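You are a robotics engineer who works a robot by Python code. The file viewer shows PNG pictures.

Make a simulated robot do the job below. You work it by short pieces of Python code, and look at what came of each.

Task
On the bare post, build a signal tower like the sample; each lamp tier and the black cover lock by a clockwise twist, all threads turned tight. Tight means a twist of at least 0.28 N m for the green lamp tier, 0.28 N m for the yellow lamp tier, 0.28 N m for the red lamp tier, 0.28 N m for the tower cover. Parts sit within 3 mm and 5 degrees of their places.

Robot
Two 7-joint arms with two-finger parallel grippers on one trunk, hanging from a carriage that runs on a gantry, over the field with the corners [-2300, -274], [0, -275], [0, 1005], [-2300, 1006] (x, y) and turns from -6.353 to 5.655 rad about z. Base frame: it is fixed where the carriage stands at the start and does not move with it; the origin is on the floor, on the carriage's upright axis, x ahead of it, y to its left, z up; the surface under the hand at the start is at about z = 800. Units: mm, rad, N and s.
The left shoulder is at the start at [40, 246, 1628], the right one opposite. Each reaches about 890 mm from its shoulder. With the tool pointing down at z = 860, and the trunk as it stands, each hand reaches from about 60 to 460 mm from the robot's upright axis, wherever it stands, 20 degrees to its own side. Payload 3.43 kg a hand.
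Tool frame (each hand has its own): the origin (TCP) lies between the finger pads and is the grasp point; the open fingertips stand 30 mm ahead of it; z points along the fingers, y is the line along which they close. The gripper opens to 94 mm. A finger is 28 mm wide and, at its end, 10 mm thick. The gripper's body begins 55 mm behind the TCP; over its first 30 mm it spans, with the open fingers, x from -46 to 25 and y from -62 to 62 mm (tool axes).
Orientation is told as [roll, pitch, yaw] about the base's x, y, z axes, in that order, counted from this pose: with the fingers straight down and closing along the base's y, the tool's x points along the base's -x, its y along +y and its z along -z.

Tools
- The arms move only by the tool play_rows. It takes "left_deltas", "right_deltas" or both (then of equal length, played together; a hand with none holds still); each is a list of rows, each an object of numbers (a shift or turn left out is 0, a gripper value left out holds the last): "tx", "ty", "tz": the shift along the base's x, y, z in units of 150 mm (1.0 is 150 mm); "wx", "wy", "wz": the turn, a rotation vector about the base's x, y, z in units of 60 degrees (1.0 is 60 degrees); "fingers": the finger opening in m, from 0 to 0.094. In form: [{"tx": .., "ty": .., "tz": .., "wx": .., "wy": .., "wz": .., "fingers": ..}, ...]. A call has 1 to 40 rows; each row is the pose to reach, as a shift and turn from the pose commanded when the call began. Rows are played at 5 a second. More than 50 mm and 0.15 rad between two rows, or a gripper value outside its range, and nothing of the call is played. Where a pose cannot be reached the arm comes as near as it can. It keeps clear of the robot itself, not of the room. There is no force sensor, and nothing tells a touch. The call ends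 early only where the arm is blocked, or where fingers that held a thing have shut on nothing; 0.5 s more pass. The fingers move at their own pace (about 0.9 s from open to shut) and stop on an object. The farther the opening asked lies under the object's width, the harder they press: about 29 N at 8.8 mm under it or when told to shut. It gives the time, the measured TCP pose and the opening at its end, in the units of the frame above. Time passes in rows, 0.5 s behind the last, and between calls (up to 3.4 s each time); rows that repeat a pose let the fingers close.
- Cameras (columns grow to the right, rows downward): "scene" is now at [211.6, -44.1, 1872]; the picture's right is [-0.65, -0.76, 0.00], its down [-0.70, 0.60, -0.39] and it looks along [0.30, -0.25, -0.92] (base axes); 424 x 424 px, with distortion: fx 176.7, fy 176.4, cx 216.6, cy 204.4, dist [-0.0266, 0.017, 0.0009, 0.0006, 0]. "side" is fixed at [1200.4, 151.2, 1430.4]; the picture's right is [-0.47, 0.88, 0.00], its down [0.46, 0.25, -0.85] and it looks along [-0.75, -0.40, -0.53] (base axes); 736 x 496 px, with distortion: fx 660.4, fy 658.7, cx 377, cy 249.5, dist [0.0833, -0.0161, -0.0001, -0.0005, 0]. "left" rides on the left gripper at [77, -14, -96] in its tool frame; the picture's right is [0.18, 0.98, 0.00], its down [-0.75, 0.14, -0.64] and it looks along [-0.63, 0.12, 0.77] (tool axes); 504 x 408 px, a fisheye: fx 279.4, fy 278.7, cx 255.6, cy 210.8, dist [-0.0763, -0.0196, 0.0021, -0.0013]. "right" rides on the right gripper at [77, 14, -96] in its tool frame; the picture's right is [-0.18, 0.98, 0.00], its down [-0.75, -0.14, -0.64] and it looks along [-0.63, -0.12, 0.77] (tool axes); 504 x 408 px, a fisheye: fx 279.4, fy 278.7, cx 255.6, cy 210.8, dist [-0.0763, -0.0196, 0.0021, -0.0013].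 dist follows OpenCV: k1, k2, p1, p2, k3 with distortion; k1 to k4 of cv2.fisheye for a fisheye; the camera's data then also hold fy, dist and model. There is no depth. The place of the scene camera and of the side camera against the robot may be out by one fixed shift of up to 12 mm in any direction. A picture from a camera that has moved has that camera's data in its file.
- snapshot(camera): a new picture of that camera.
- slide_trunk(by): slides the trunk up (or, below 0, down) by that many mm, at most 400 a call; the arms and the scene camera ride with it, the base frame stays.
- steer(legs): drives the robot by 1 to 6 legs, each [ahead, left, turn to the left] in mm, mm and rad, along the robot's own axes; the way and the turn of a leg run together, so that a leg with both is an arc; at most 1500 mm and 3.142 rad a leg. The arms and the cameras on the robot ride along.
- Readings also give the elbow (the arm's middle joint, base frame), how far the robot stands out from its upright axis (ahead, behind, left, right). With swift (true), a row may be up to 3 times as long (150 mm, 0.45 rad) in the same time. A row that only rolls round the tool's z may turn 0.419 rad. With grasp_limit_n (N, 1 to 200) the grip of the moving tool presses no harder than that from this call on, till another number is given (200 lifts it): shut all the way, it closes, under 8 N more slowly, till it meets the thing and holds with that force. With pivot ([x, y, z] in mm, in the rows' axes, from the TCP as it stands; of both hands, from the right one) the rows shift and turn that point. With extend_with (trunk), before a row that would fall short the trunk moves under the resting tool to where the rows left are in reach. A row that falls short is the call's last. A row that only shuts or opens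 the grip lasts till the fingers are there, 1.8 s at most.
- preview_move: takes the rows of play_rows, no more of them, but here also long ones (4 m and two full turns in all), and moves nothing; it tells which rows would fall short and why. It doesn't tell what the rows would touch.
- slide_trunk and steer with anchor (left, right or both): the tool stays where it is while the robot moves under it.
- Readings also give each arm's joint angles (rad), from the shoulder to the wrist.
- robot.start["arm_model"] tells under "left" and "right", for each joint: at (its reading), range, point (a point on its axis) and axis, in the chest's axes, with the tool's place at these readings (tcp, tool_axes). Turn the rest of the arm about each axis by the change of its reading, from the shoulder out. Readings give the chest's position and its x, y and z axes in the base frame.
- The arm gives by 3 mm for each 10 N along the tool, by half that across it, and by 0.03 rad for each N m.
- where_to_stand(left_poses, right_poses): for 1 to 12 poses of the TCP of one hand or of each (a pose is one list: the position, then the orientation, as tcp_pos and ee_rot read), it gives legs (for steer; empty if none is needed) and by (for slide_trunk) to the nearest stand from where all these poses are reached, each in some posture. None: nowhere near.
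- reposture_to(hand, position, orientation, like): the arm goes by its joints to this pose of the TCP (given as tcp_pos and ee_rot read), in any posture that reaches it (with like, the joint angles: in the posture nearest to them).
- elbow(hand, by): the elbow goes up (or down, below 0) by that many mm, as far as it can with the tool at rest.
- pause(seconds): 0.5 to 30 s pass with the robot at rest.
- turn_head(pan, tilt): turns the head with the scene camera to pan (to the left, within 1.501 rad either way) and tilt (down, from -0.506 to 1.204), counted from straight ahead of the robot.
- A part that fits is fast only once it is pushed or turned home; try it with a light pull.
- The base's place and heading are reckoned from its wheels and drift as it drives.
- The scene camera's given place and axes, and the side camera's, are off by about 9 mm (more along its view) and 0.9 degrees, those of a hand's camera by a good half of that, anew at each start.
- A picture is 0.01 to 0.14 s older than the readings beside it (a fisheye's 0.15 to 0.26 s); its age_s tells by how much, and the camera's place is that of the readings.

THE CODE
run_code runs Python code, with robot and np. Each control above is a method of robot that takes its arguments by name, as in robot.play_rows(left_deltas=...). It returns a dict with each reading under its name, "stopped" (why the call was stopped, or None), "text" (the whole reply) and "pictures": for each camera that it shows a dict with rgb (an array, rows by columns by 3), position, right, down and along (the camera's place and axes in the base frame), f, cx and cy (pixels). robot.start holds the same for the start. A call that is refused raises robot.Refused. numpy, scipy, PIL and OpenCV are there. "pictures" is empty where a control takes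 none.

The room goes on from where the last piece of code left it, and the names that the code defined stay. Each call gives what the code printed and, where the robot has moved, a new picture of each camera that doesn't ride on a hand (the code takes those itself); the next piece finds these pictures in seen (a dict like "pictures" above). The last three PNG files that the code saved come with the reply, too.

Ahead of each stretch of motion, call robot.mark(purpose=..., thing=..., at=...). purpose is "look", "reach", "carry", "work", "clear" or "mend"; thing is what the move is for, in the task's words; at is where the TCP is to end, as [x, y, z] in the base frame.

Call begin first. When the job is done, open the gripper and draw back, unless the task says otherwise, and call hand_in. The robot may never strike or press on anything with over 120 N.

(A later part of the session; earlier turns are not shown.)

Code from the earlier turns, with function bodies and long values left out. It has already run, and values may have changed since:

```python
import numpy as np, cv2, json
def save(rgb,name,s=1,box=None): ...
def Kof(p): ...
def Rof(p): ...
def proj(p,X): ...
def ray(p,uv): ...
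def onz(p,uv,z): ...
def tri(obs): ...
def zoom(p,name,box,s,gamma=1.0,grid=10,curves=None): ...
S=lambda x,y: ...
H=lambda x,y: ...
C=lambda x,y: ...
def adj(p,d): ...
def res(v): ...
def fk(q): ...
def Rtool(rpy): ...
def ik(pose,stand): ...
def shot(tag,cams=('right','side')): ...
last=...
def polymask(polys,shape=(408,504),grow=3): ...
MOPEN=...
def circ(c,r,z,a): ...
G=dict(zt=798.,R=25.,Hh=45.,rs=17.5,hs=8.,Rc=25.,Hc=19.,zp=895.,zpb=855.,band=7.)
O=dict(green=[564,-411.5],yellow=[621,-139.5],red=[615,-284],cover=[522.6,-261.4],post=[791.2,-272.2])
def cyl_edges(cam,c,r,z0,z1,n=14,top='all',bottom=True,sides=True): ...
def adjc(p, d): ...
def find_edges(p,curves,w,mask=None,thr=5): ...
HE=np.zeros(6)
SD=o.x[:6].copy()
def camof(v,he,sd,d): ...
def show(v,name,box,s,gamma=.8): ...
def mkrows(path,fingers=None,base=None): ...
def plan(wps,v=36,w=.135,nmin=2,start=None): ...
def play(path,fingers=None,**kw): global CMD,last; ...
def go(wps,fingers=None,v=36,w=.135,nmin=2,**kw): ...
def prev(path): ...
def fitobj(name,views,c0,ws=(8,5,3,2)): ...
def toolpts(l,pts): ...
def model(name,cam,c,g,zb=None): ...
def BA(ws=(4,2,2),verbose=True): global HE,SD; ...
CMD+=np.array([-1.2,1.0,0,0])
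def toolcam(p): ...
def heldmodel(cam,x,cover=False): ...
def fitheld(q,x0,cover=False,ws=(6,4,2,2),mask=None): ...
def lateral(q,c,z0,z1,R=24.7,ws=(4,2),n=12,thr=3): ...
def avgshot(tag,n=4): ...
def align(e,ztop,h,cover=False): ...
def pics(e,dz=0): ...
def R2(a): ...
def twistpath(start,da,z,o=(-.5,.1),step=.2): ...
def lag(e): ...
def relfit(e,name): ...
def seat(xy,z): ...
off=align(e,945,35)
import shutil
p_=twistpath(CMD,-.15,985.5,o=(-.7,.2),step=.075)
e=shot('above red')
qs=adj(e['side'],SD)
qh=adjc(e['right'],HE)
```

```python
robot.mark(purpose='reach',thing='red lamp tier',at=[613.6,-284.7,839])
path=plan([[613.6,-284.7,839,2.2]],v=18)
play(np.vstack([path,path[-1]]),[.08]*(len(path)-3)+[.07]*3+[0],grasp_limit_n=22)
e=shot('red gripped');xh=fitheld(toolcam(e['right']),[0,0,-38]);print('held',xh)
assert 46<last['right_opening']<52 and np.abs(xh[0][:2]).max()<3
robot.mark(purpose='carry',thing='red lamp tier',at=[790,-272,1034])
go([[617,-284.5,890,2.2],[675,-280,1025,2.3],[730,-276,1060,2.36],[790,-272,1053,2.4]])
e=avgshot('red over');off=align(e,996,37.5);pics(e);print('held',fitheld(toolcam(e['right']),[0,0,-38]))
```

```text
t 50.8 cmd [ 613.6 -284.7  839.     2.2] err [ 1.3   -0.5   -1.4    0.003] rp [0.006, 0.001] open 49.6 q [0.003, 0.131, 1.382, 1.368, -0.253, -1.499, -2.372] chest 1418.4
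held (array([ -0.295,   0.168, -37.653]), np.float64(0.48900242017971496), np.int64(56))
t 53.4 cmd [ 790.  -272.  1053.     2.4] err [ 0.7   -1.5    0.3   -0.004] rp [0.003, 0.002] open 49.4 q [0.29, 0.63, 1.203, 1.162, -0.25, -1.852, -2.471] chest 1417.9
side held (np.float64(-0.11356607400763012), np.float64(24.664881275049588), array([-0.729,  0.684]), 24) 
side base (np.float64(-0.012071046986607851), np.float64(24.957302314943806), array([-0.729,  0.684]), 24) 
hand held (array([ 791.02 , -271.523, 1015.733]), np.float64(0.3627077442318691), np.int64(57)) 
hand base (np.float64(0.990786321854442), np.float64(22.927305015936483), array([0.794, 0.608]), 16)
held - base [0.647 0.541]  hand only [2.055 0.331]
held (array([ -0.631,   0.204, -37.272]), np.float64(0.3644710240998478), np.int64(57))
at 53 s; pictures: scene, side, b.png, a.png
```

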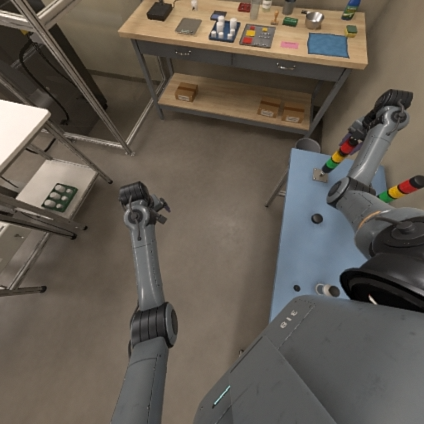

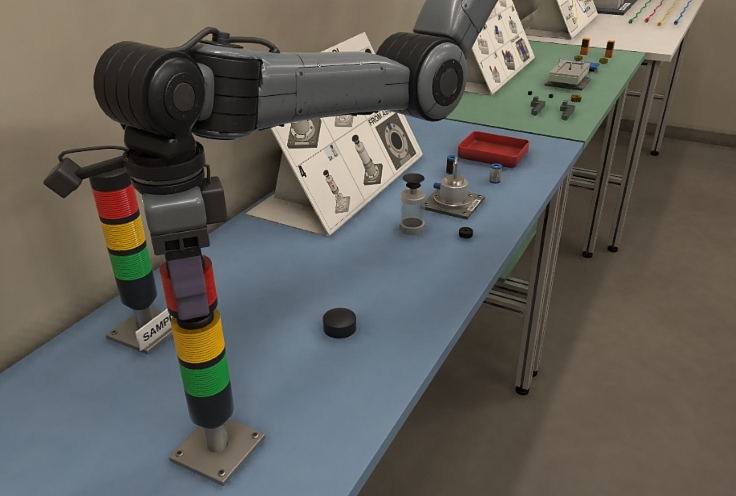

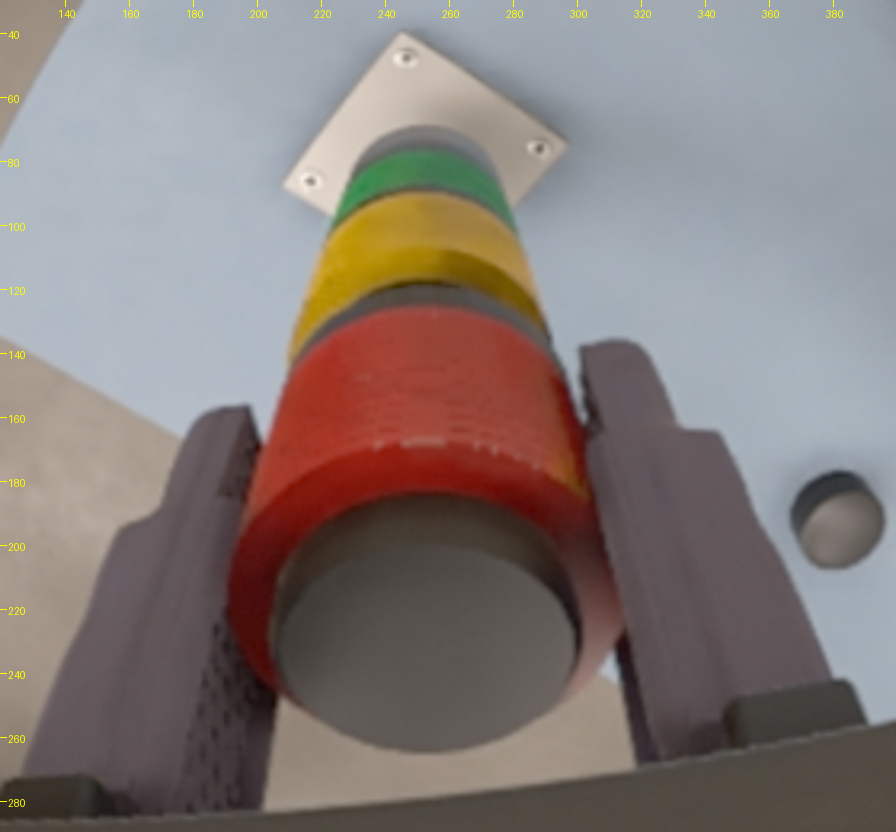

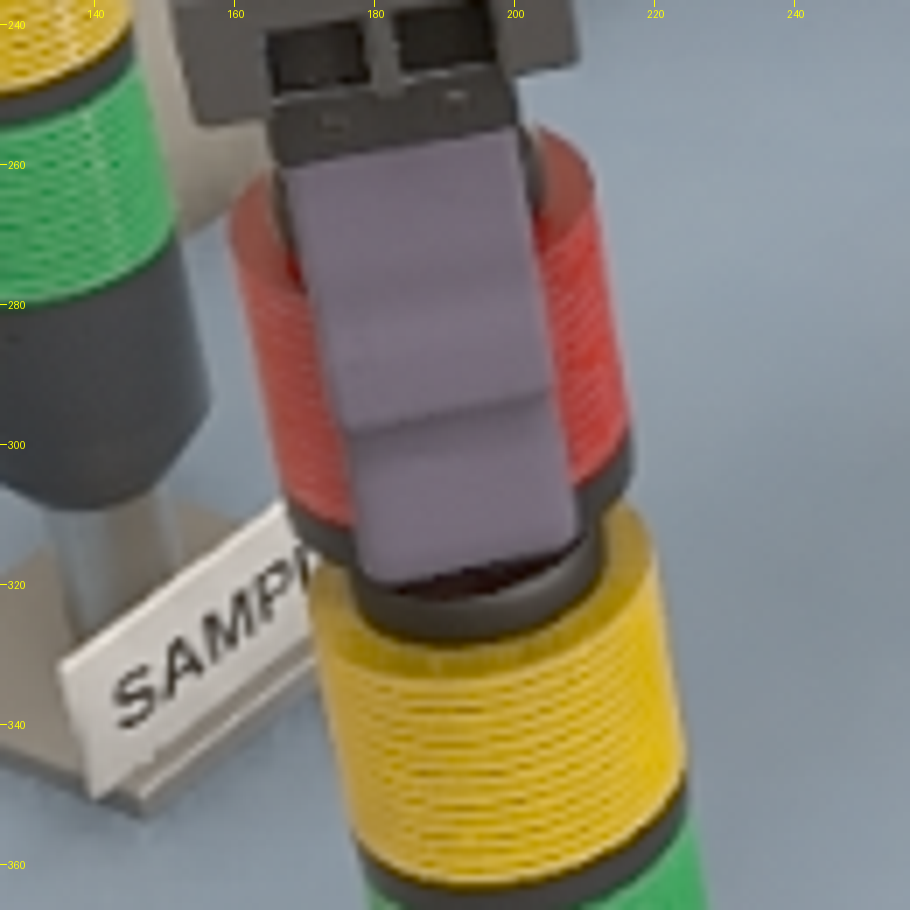

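```python
robot.mark(purpose='carry',thing='red lamp tier',at=[789.8,-272.2,1034.3])
play(seat([789.8,-272.2],1034.3))
e=avgshot('red set');off=align(e,993,35);print('lag',lag(e));pics(e);shutil.copy('a.png','c.png')
assert last['right_tcp_pos'][2]<1040 and np.linalg.norm(off)<1.8
robot.mark(purpose='work',thing='red lamp tier',at=[790.3,-273,1033.7])
def fulltwist(z,o=(-.6,.2),drift=(-.4,-.6)):
    a=twistpath(CMD,-1.4,z,o=o,step=.2);p=np.vstack([a,twistpath(a[-1],-.32,z,o=o,step=.11)])
    p[:,:2]+=np.linspace(0.1,1,len(p))[:,None]*drift;return p
play(fulltwist(1033.5))
e=avgshot('red twist');pics(e);print('held',fitheld(toolcam(e['right']),[0,0,-37]));print('lag',lag(e))
```

```text
t 54.9 cmd [ 789.8 -272.2 1034.3    2.4] err [ 0.8   -1.     2.7   -0.004] rp [0.005, 0.001] open 49.4 q [0.278, 0.623, 1.204, 1.134, -0.251, -1.815, -2.464] chest 1418.1
side held (np.float64(0.002584312932214024), np.float64(24.64708674911967), array([-0.729,  0.684]), 24) 
side base (np.float64(-0.008420004074374552), np.float64(24.928584373588514), array([-0.729,  0.684]), 23) 
hand held (array([ 790.276, -272.955, 1002.06 ]), np.float64(0.39265105290612656), np.int64(58)) 
hand base (np.float64(0.4184088007272011), np.float64(24.822123732493576), array([0.804, 0.594]), 24)
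held - base [-0.019 -0.004]  hand only [ 1.311 -1.1  ]
lag [-0.004 -0.005 -0.006]
t 57.2 cmd [ 790.3   -273.131 1033.5      0.68 ] err [0.4   1.131 1.2   0.02 ] rp [0.003, -0.002] open 49.8 q [0.25, 0.654, 1.012, 1.1, 0.466, -1.812, -1.328] chest 1417.9
held (array([ -0.721,   0.103, -37.253]), np.float64(0.3743831814199224), np.int64(59))
lag [0.02  0.019 0.021]
at 57 s; pictures: scene, side, c.png, b.png, a.png
```

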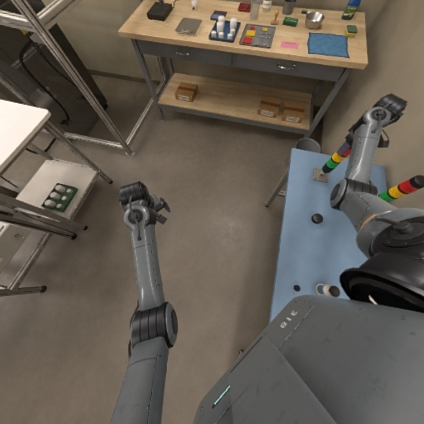

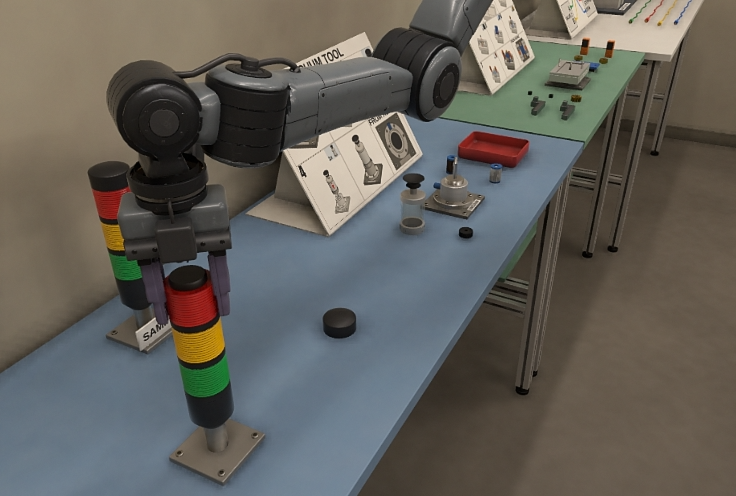

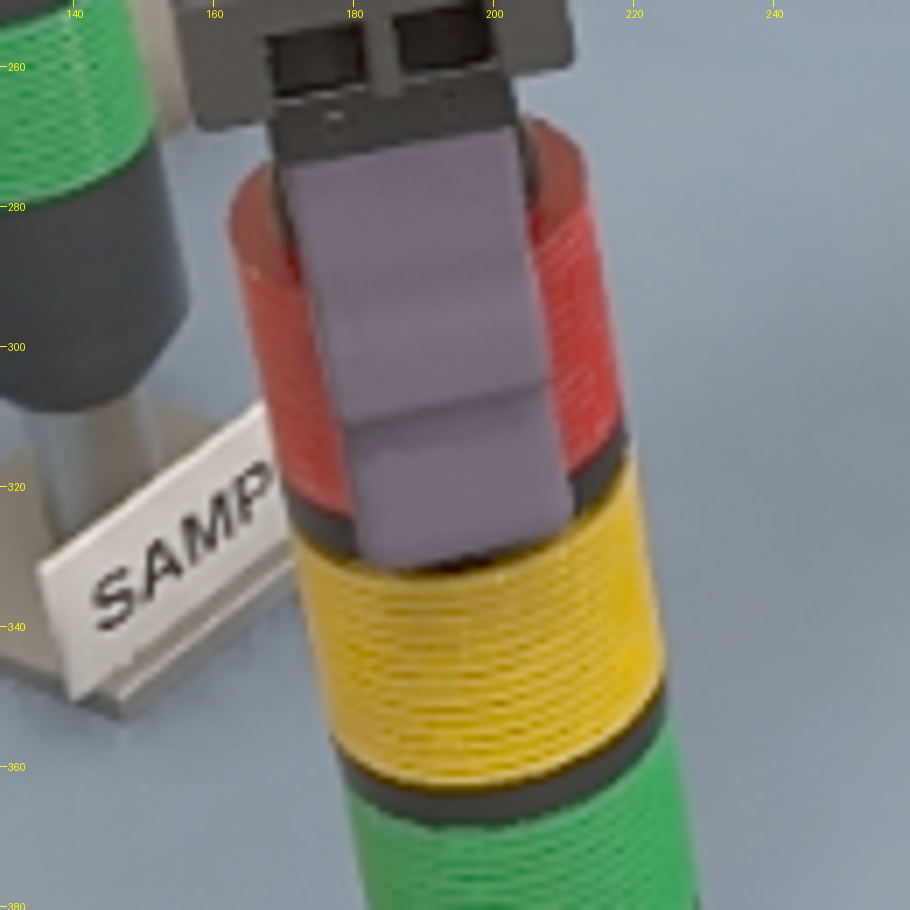

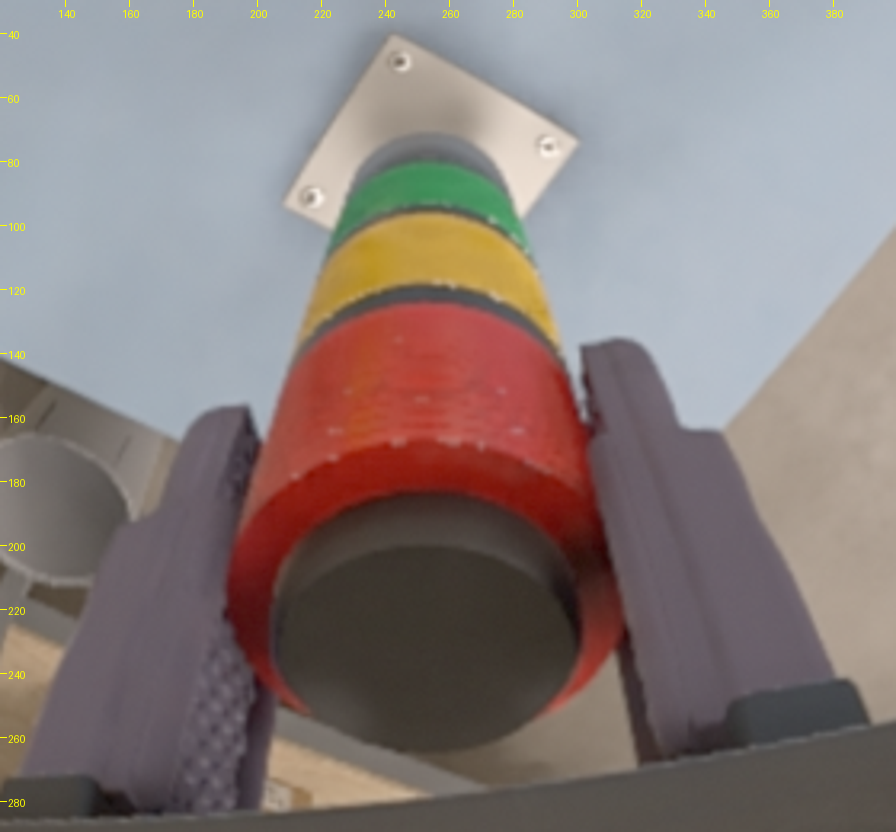

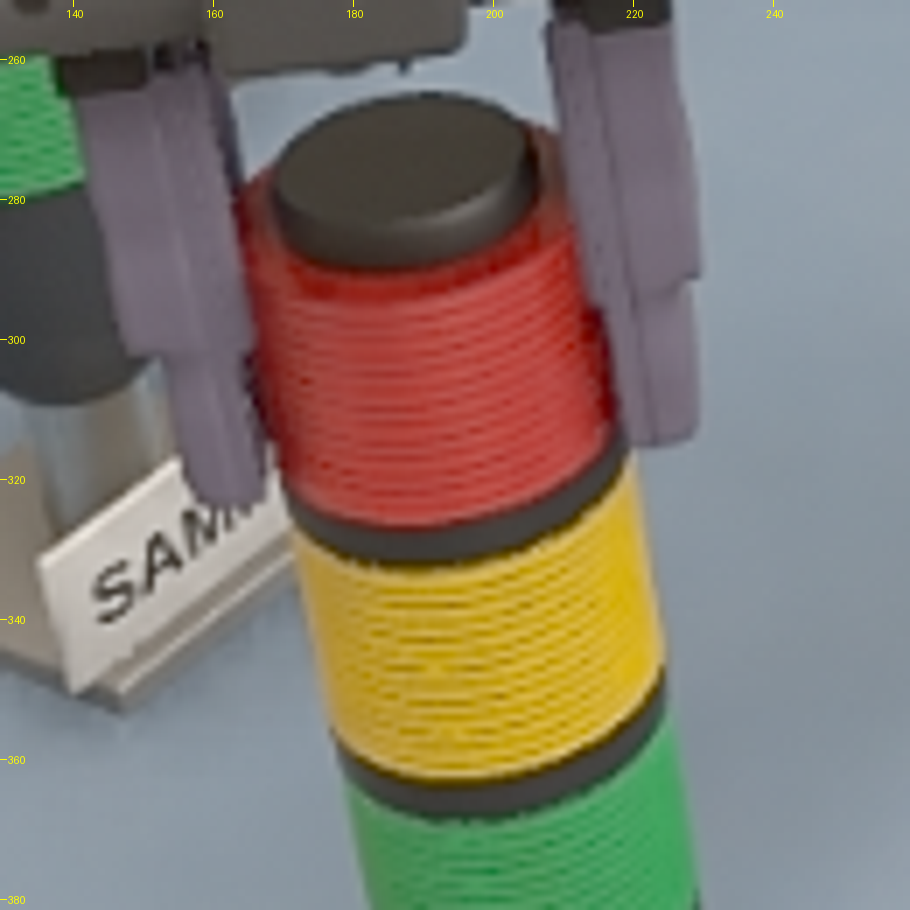

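```python
play(np.array([[790.3,-273.0,1037.5,.685]]))
e=avgshot('red pull');pics(e);shutil.copy('a.png','c.png');print('held',fitheld(toolcam(e['right']),[0,0,-37]));print('lag',lag(e))
assert last['right_tcp_pos'][2]<1036.3
wps=[[789,-273,1082,.75],[755,-272,1096,.9],[690,-270,1050,1.25],[590,-265,965,1.8],[523.2,-261.8,880,2.1]]
path=plan(wps);t=robot.preview_move(right_deltas=mkrows(path))['text'];print(t)
assert t.startswith('every row')
robot.mark(purpose='clear',thing='red lamp tier',at=[790.3,-273,1037.5])
play(np.array([CMD]),.08)
robot.mark(purpose='reach',thing='tower cover',at=[523.2,-261.8,835.5])
play(path)
e=shot('above cover')
qs=adj(e['side'],SD);qh=adjc(e['right'],HE)
zoom(qh,'b.png',(0,0,504,408),2,.8,20,[proj(qh,c) for c in model('cover',qh['position'],O['cover'],G)])
zoom(qs,'a.png',(140,250,280,440),5,.7,20,[proj(qs,c) for c in heldmodel(qs['position'],np.r_[O['post'],996])])
print(O['cover'],fitobj('cover',[(qs,None)],O['cover'],(3,2)),fitobj('cover',[(qh,MOPEN)],O['cover']));relfit(e,'cover')
```

```text
t 57.7 cmd [ 790.3   -273.    1037.5      0.685] err [ 0.2    1.    -2.7    0.013] rp [0.004, -0.003] open 49.2 q [0.25, 0.654, 1.011, 1.1, 0.466, -1.812, -1.323] chest 1417.6
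held (array([ -0.677,   0.034, -37.252]), np.float64(0.3579147486029417), np.int64(60))
lag [0.013 0.011 0.011]
right hand would fall short: row 4, 5 (row 4: joint 6 at its end (1 is at the shoulder); short by 11.0 mm and 0.052 rad; another posture of the arm reaches the last pose; with extend_with the robot looks for a place from which the rows are in reach)
Traceback (most recent call last):
  File "code29", line 7, in <module>
    assert t.startswith('every row')
           ~~~~~~~~~~~~^^^^^^^^^^^^^
AssertionError
at 58 s; pictures: scene, side, b.png, a.png, c.png
```

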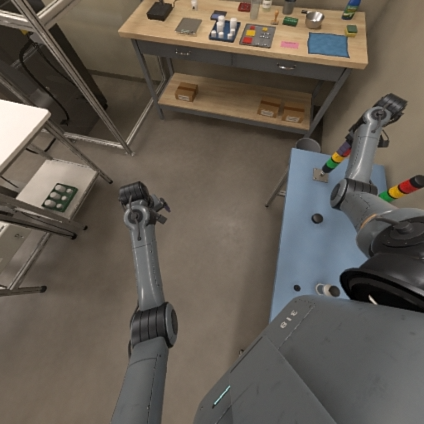

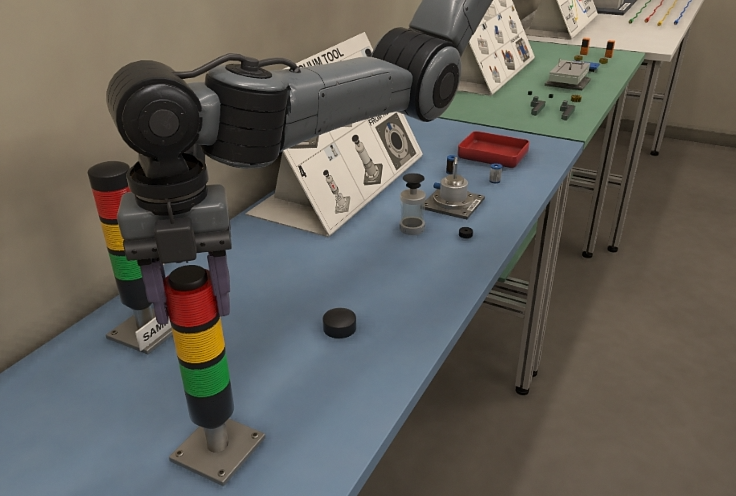

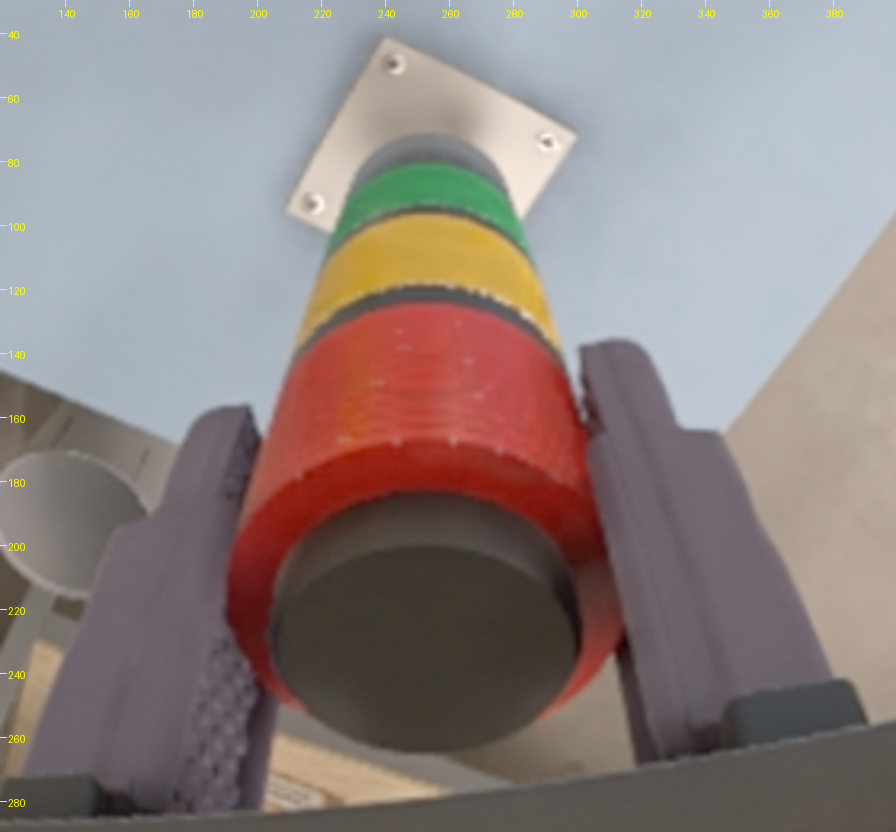

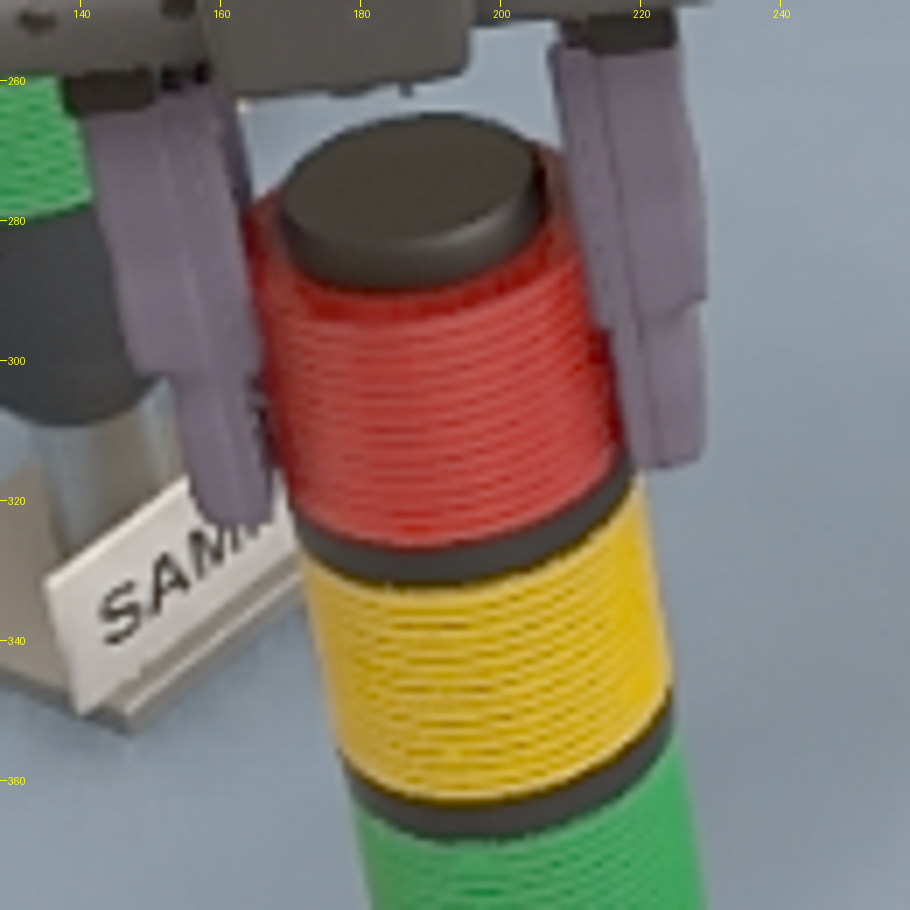

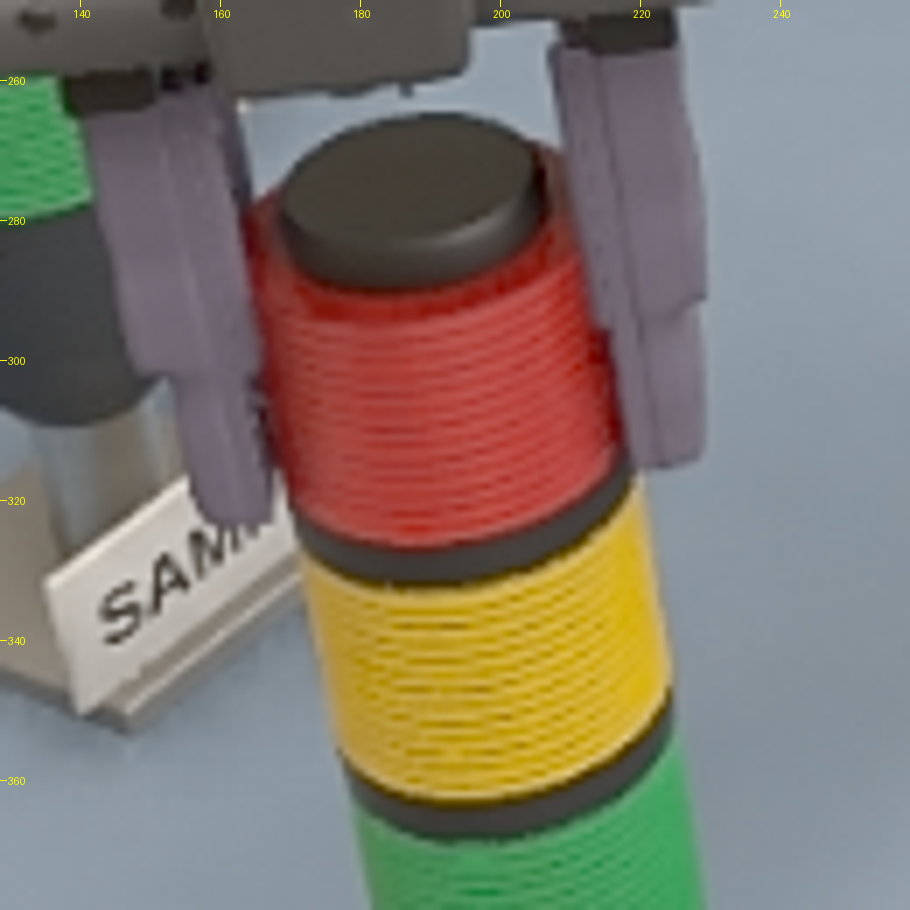

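```python
robot.mark(purpose='clear',thing='red lamp tier',at=[790.3,-273,1102])
play(np.array([CMD]),.08)
last=robot.slide_trunk(by=65);print(last['text'])
CMD[2]+=65
wps=[[750,-272,1102,.9],[680,-269,1065,1.25],[590,-265,970,1.8],[523.2,-261.8,880,2.1]]
path=plan(wps);t=robot.preview_move(right_deltas=mkrows(path))['text'];print(t)
assert t.startswith('every row') and abs(last['right_tcp_pos'][2]-CMD[2])<4
robot.mark(purpose='reach',thing='tower cover',at=[523.2,-261.8,835.5])
play(path)
e=shot('above cover')
qs=adj(e['side'],SD);qh=adjc(e['right'],HE)
zoom(qh,'b.png',(0,0,504,408),2,.8,20,[proj(qh,c) for c in model('cover',qh['position'],O['cover'],G)])
zoom(qs,'a.png',(140,250,280,440),5,.7,20,[proj(qs,c) for c in heldmodel(qs['position'],np.r_[O['post'],996])])
print(O['cover'],fitobj('cover',[(qs,None)],O['cover'],(3,2)),fitobj('cover',[(qh,MOPEN)],O['cover']));relfit(e,'cover')
```

```text
t 58.7 cmd [ 790.3   -273.    1037.5      0.685] err [ 1.    -0.5    0.2    0.003] rp [0.003, -0.002] open 80.3 q [0.25, 0.658, 1.009, 1.1, 0.469, -1.817, -1.318] chest 1417.9
time_s: 60.1
left_tcp_pos: [295.4, 449.2, 1047.0]
left_ee_rot: [-0.001, 0.001, 0.96]
left_opening: 94.1
left_joint angles: [0.494, -0.208, -0.394, 1.21, 0.084, -1.744, 0.361]
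left_elbow: [-14.7, 266.0, 1206.5]
right_tcp_pos: [790.7, -275.2, 1102.0]
right_ee_rot: [0.003, -0.002, 0.688]
right_opening: 80.3
right_joint angles: [0.251, 0.665, 0.991, 1.086, 0.534, -1.815, -1.37]
right_elbow: [452.1, -185.4, 1245.8]
trunk travel left (down, up): [-636.0, 145.0]
robot x, y, heading: [-6.5, -11.1, 0.964]
stands out: [600.0, 94.0, 314.0, 862.0]
chest position: [-7.1, -9.8, 1483.6]
chest axes: [[0.5727, 0.8198, -0.0001], [-0.8198, 0.5727, 0.0001], [0.0002, 0.0001, 1.0]]
head pan, tilt: [-0.707, 1.169]
every row is in reach
t 63.4 cmd [ 523.2 -261.8  880.     2.1] err [-0.1   -0.8    0.1   -0.004] rp [0.006, -0.006] open 80.3 q [-0.035, -0.133, 1.405, 1.59, -0.084, -1.459, -2.459] chest 1483.6
[ 522.199 -261.63 ] (array([ 522.302, -261.512]), np.float64(0.10449035813863002), 27) (array([ 523.972, -260.311]), np.float64(0.3077354556266402), 26)
rel [  0.178  -0.898 -78.515] 0.12376353760938376 27 -> cmd frame [ 523.885 -261.193] 801.4851125250565
at 63 s; pictures: scene, side, b.png, a.png
```

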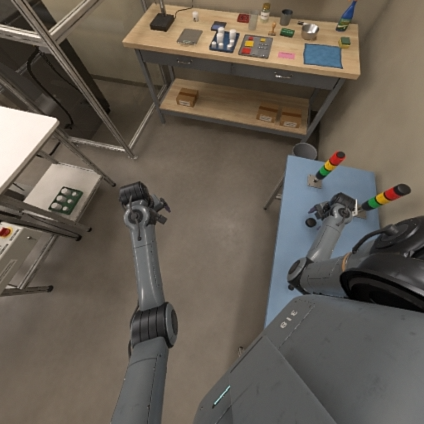

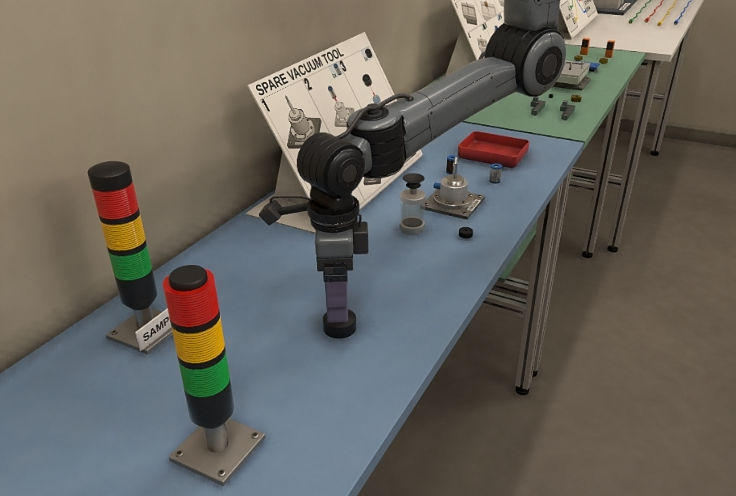

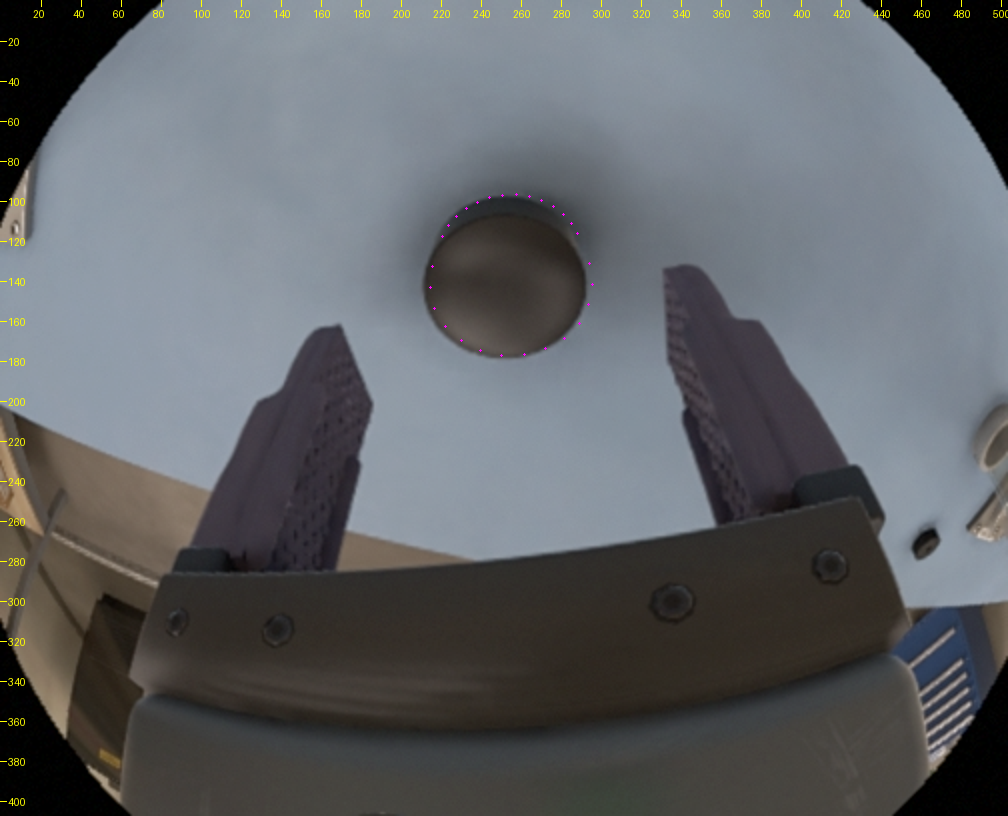

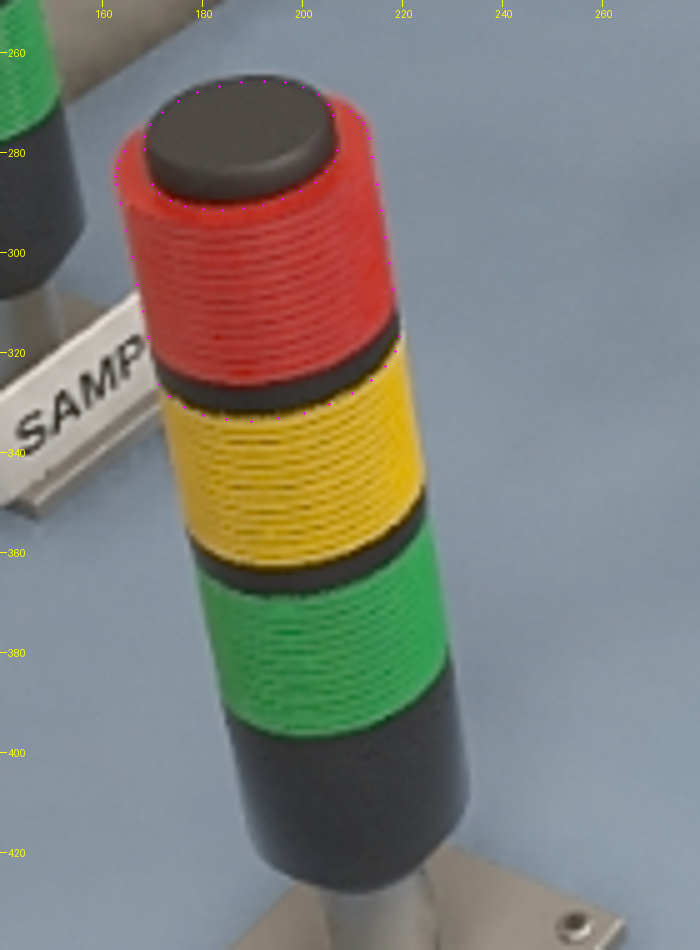

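```python
robot.mark(purpose='reach',thing='tower cover',at=[523.6,-260.9,835.5])
path=plan([[523.6,-260.9,835.5,2.1]],v=15)
play(np.vstack([path,path[-1]]),[.08]*(len(path)-3)+[.07]*3+[0],grasp_limit_n=22)
e=shot('cover gripped');q=toolcam(e['right']);xh=fitheld(q,[0,0,-34],True);print('held',xh)
zoom(q,'c.png',(150,70,370,270),4,.6,20,[proj(q,c) for c in heldmodel(q['position'],xh[0],True)])
assert 46<last['right_opening']<52 and np.abs(xh[0][:2]).max()<3
path=plan([[530,-261.2,875,2.1],[660,-267,1065,2.25],[728,-270,1108,2.33],[790,-272.2,1099,2.4]])
t=robot.preview_move(right_deltas=mkrows(path))['text'];print(t);assert t.startswith('every row')
robot.mark(purpose='carry',thing='tower cover',at=[790,-272.2,1080])
play(path)
e=avgshot('cover over');pics(e);print('held',fitheld(toolcam(e['right']),[0,0,-34],True));off=align(e,1045,34,True)
```

```text
t 65.8 cmd [ 523.6 -260.9  835.5    2.1] err [ 0.4    0.    -1.9   -0.004] rp [0.006, -0.006] open 48.5 q [-0.021, -0.099, 1.395, 1.428, -0.003, -1.333, -2.529] chest 1483.4
held (array([  0.673,   0.187, -33.86 ]), np.float64(0.22588830621699862), np.int64(27))
every row is in reach
t 68.9 cmd [ 790.  -272.2 1099.     2.4] err [-0.8   -1.9   -2.2   -0.004] rp [-0.002, -0.002] open 48.5 q [0.265, 0.62, 1.171, 1.133, -0.101, -1.801, -2.585] chest 1483.7
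held (array([  0.26 ,   0.039, -33.476]), np.float64(0.24758478810412393), np.int64(23))
side held (np.float64(1.1628309463983149), np.float64(24.632808370620154), array([-0.729,  0.684]), 24) 
side base (np.float64(-0.01494695673292163), np.float64(24.63523760239025), array([-0.729,  0.684]), 24) 
hand held (array([ 789.012, -271.044, 1065.331]), np.float64(0.24412738312925847), np.int64(22)) 
hand base (np.float64(0.5026837247094643), np.float64(24.56865014542082), array([0.808, 0.589]), 24)
held - base [-0.697  0.978]  hand only [0.047 0.811]
at 69 s; pictures: scene, side, c.png, b.png, a.png
```

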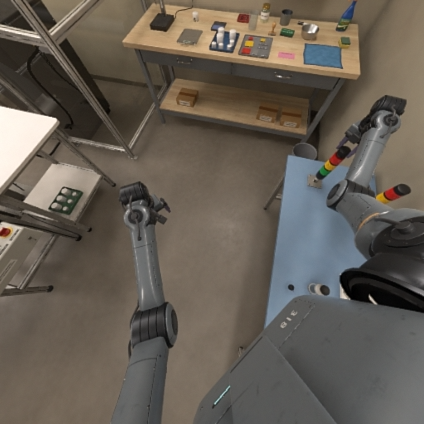

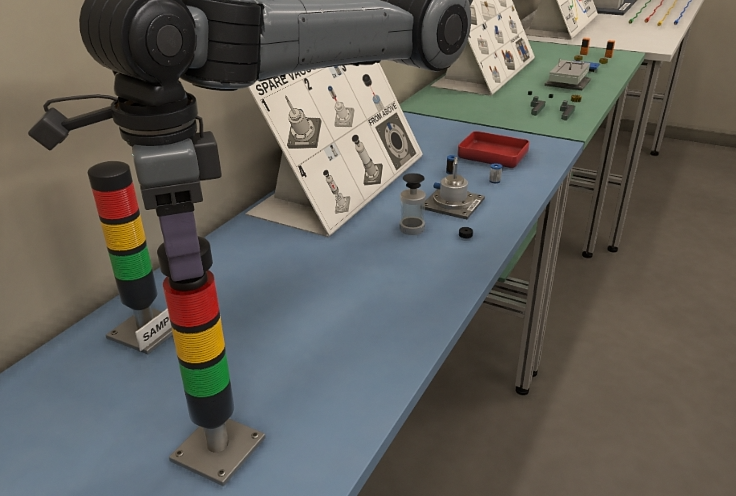

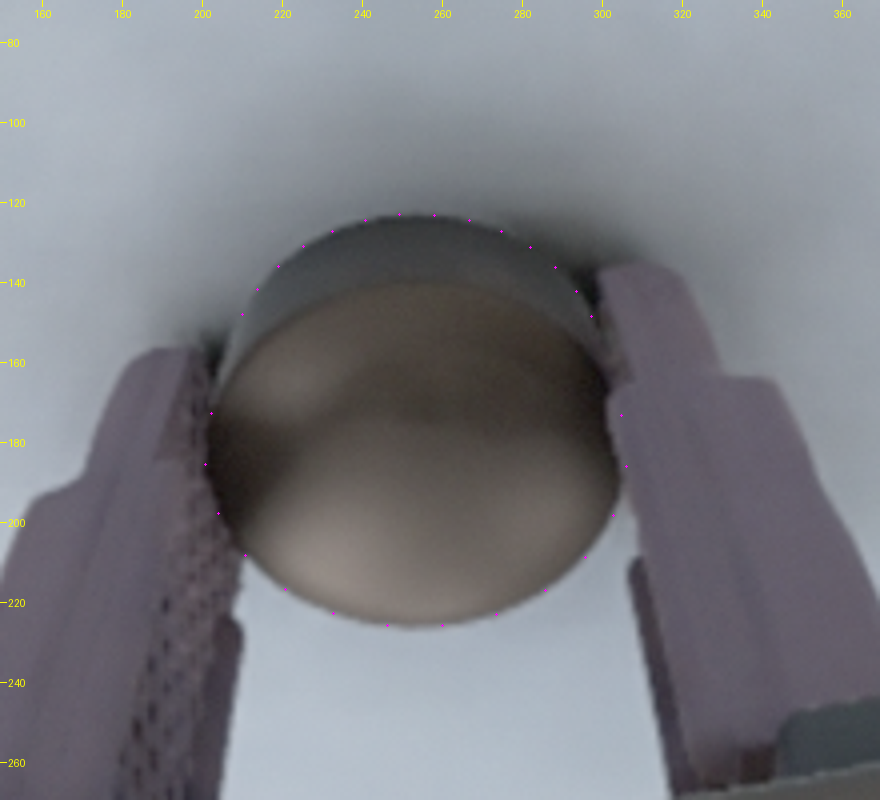

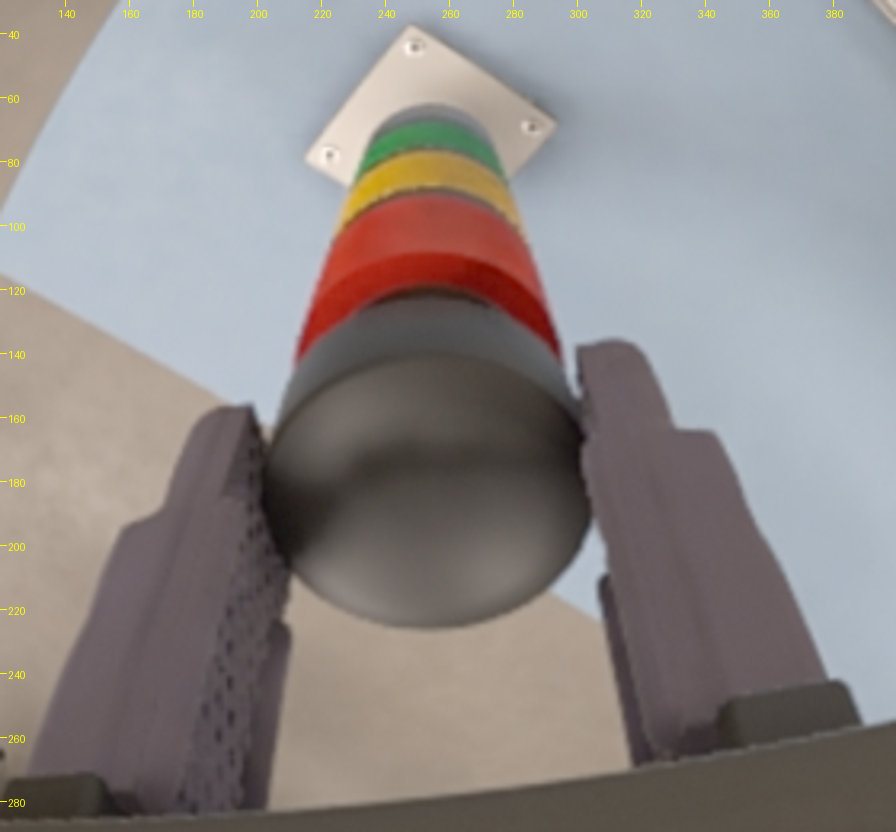

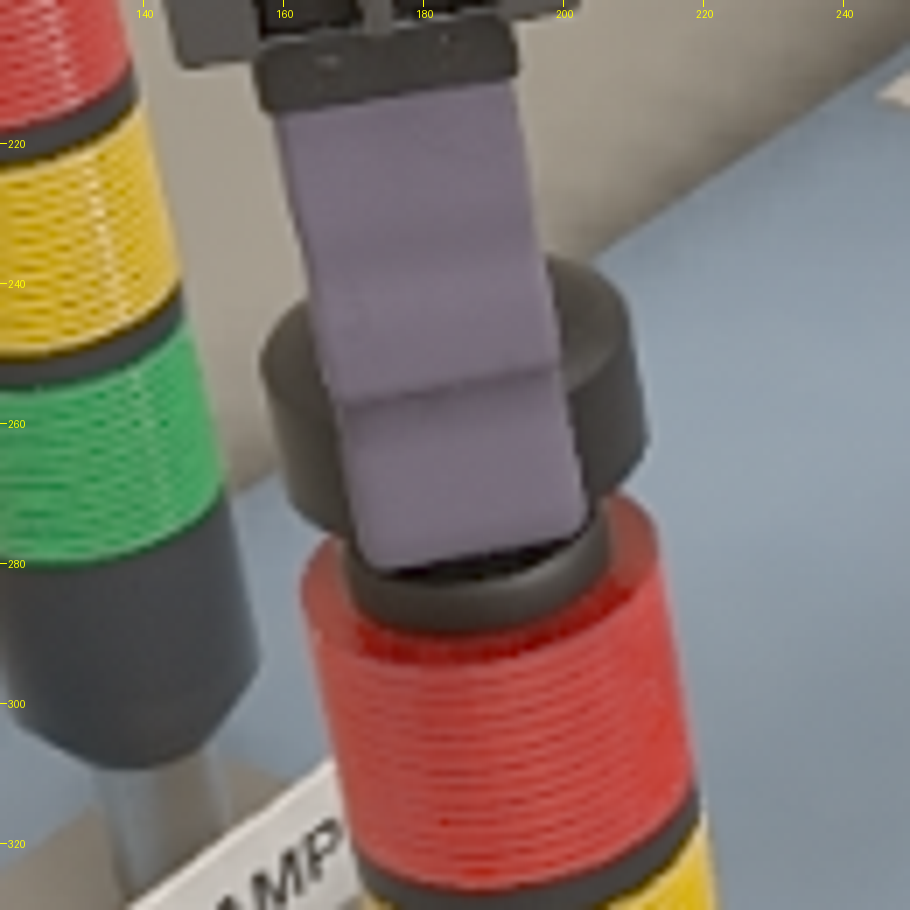

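```python
robot.mark(purpose='carry',thing='tower cover',at=[790.7,-273.1,1079.8])
play(seat([790.7,-273.1],1079.8))
e=avgshot('cover set');pics(e);print('lag',lag(e));print('held',fitheld(toolcam(e['right']),[0,0,-34],True));off=align(e,1042,32,True)
```

```text
t 70.3 cmd [ 790.7 -273.1 1079.8    2.4] err [ 1.2   -1.1    1.9   -0.004] rp [0.0, -0.002] open 48.5 q [0.26, 0.618, 1.171, 1.093, -0.105, -1.759, -2.58] chest 1483.8
lag [-0.004 -0.005 -0.004]
held (array([ -0.974,   0.316, -32.212]), np.float64(0.2695181838562615), np.int64(26))
side held (np.float64(-0.031812117757035276), np.float64(24.724549101536628), array([-0.729,  0.684]), 24) 
side base (np.float64(-0.08199117241866136), np.float64(24.63846935831918), array([-0.729,  0.684]), 24) 
hand held (array([ 791.73 , -274.37 , 1049.887]), np.float64(0.28889424783190687), np.int64(25)) 
hand base (np.float64(0.8699171819261888), np.float64(25.130016095955497), array([0.803, 0.597]), 24)
held - base [-0.136 -0.071]  hand only [ 2.765 -2.516]
at 70 s; pictures: scene, side, b.png, a.png
```

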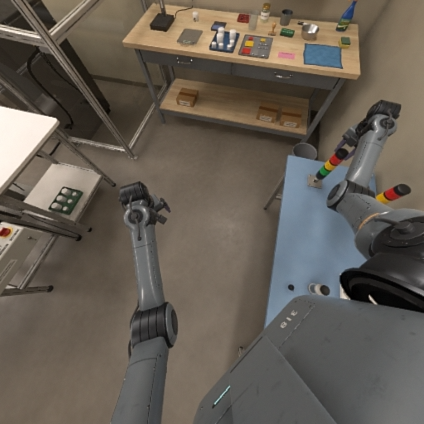

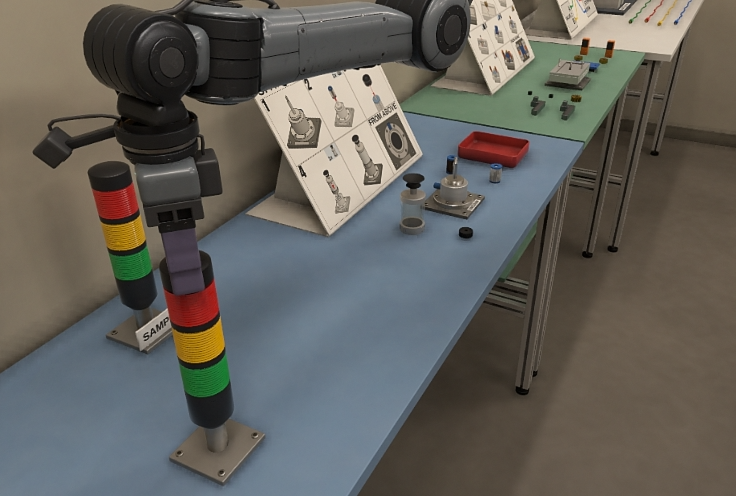

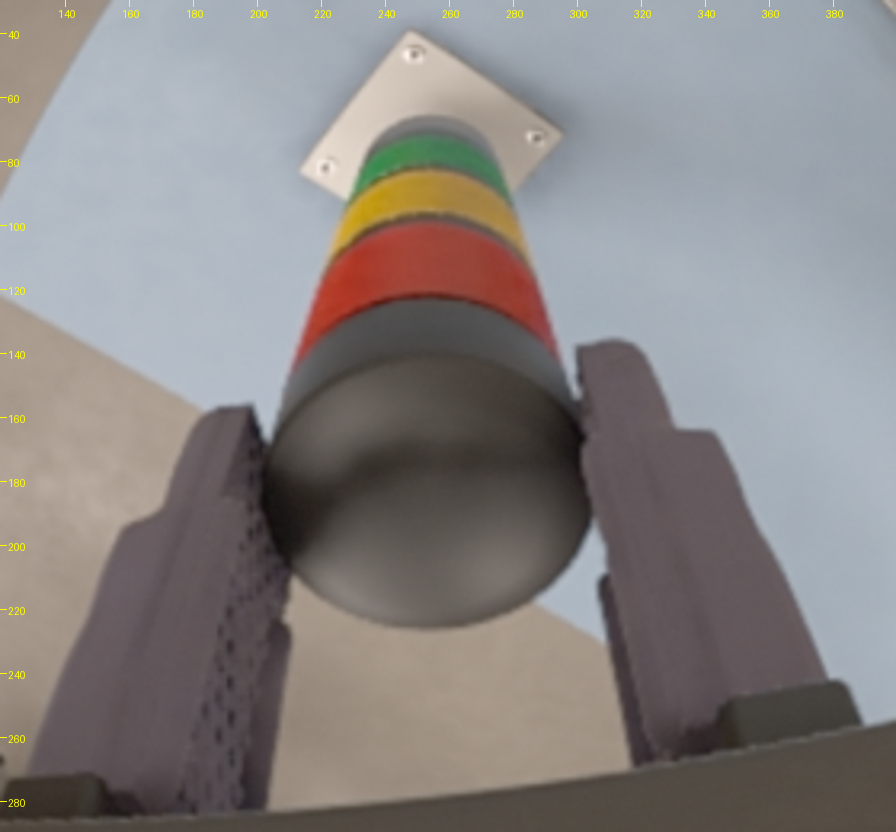

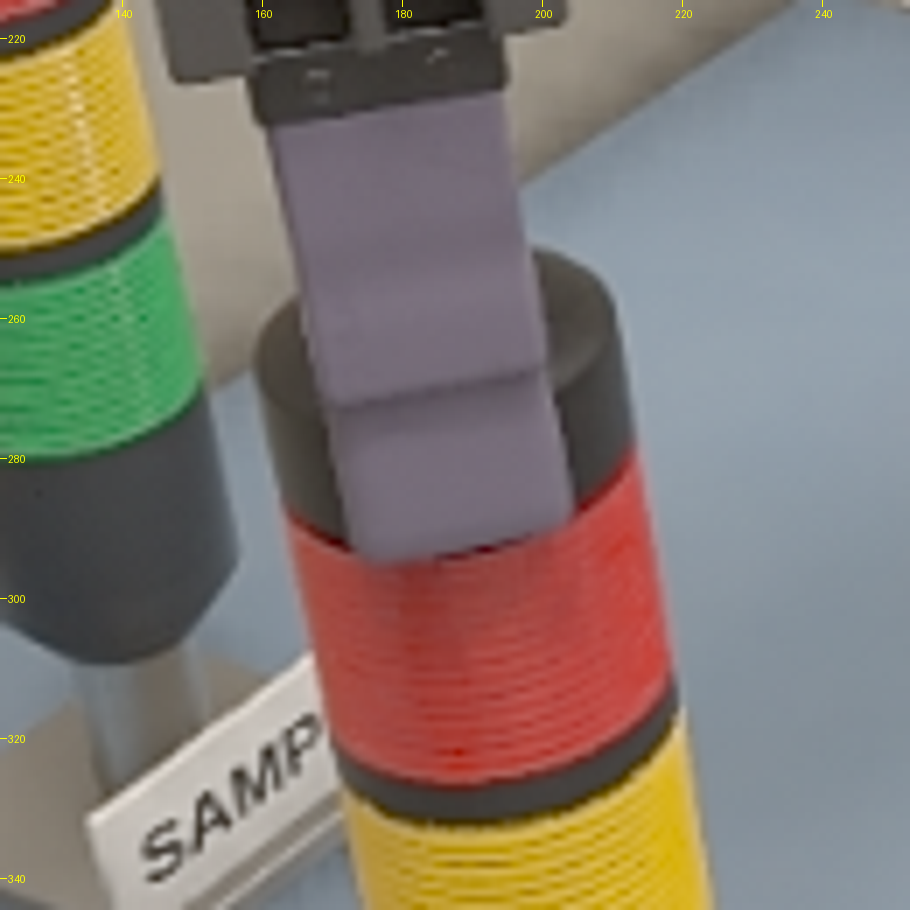

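```python
robot.mark(purpose='work',thing='tower cover',at=[790.3,-273,1079.2])
play(fulltwist(1079.2,o=(.2,.1),drift=(-.3,0)))
e=avgshot('cover twist');pics(e);print('lag',lag(e));print('held',fitheld(toolcam(e['right']),[0,0,-34],True))
```

```text
t 72.8 cmd [ 790.092 -273.242 1079.2      0.68 ] err [-0.692 -0.258 -0.1    0.014] rp [0.005, 0.001] open 49.2 q [0.286, 0.672, 0.953, 0.988, 0.719, -1.751, -1.543] chest 1484.0
lag [0.014 0.015 0.016]
held (array([ -0.042,   0.003, -33.815]), np.float64(0.1418573640822653), np.int64(24))
at 73 s; pictures: scene, side, b.png, a.png
```

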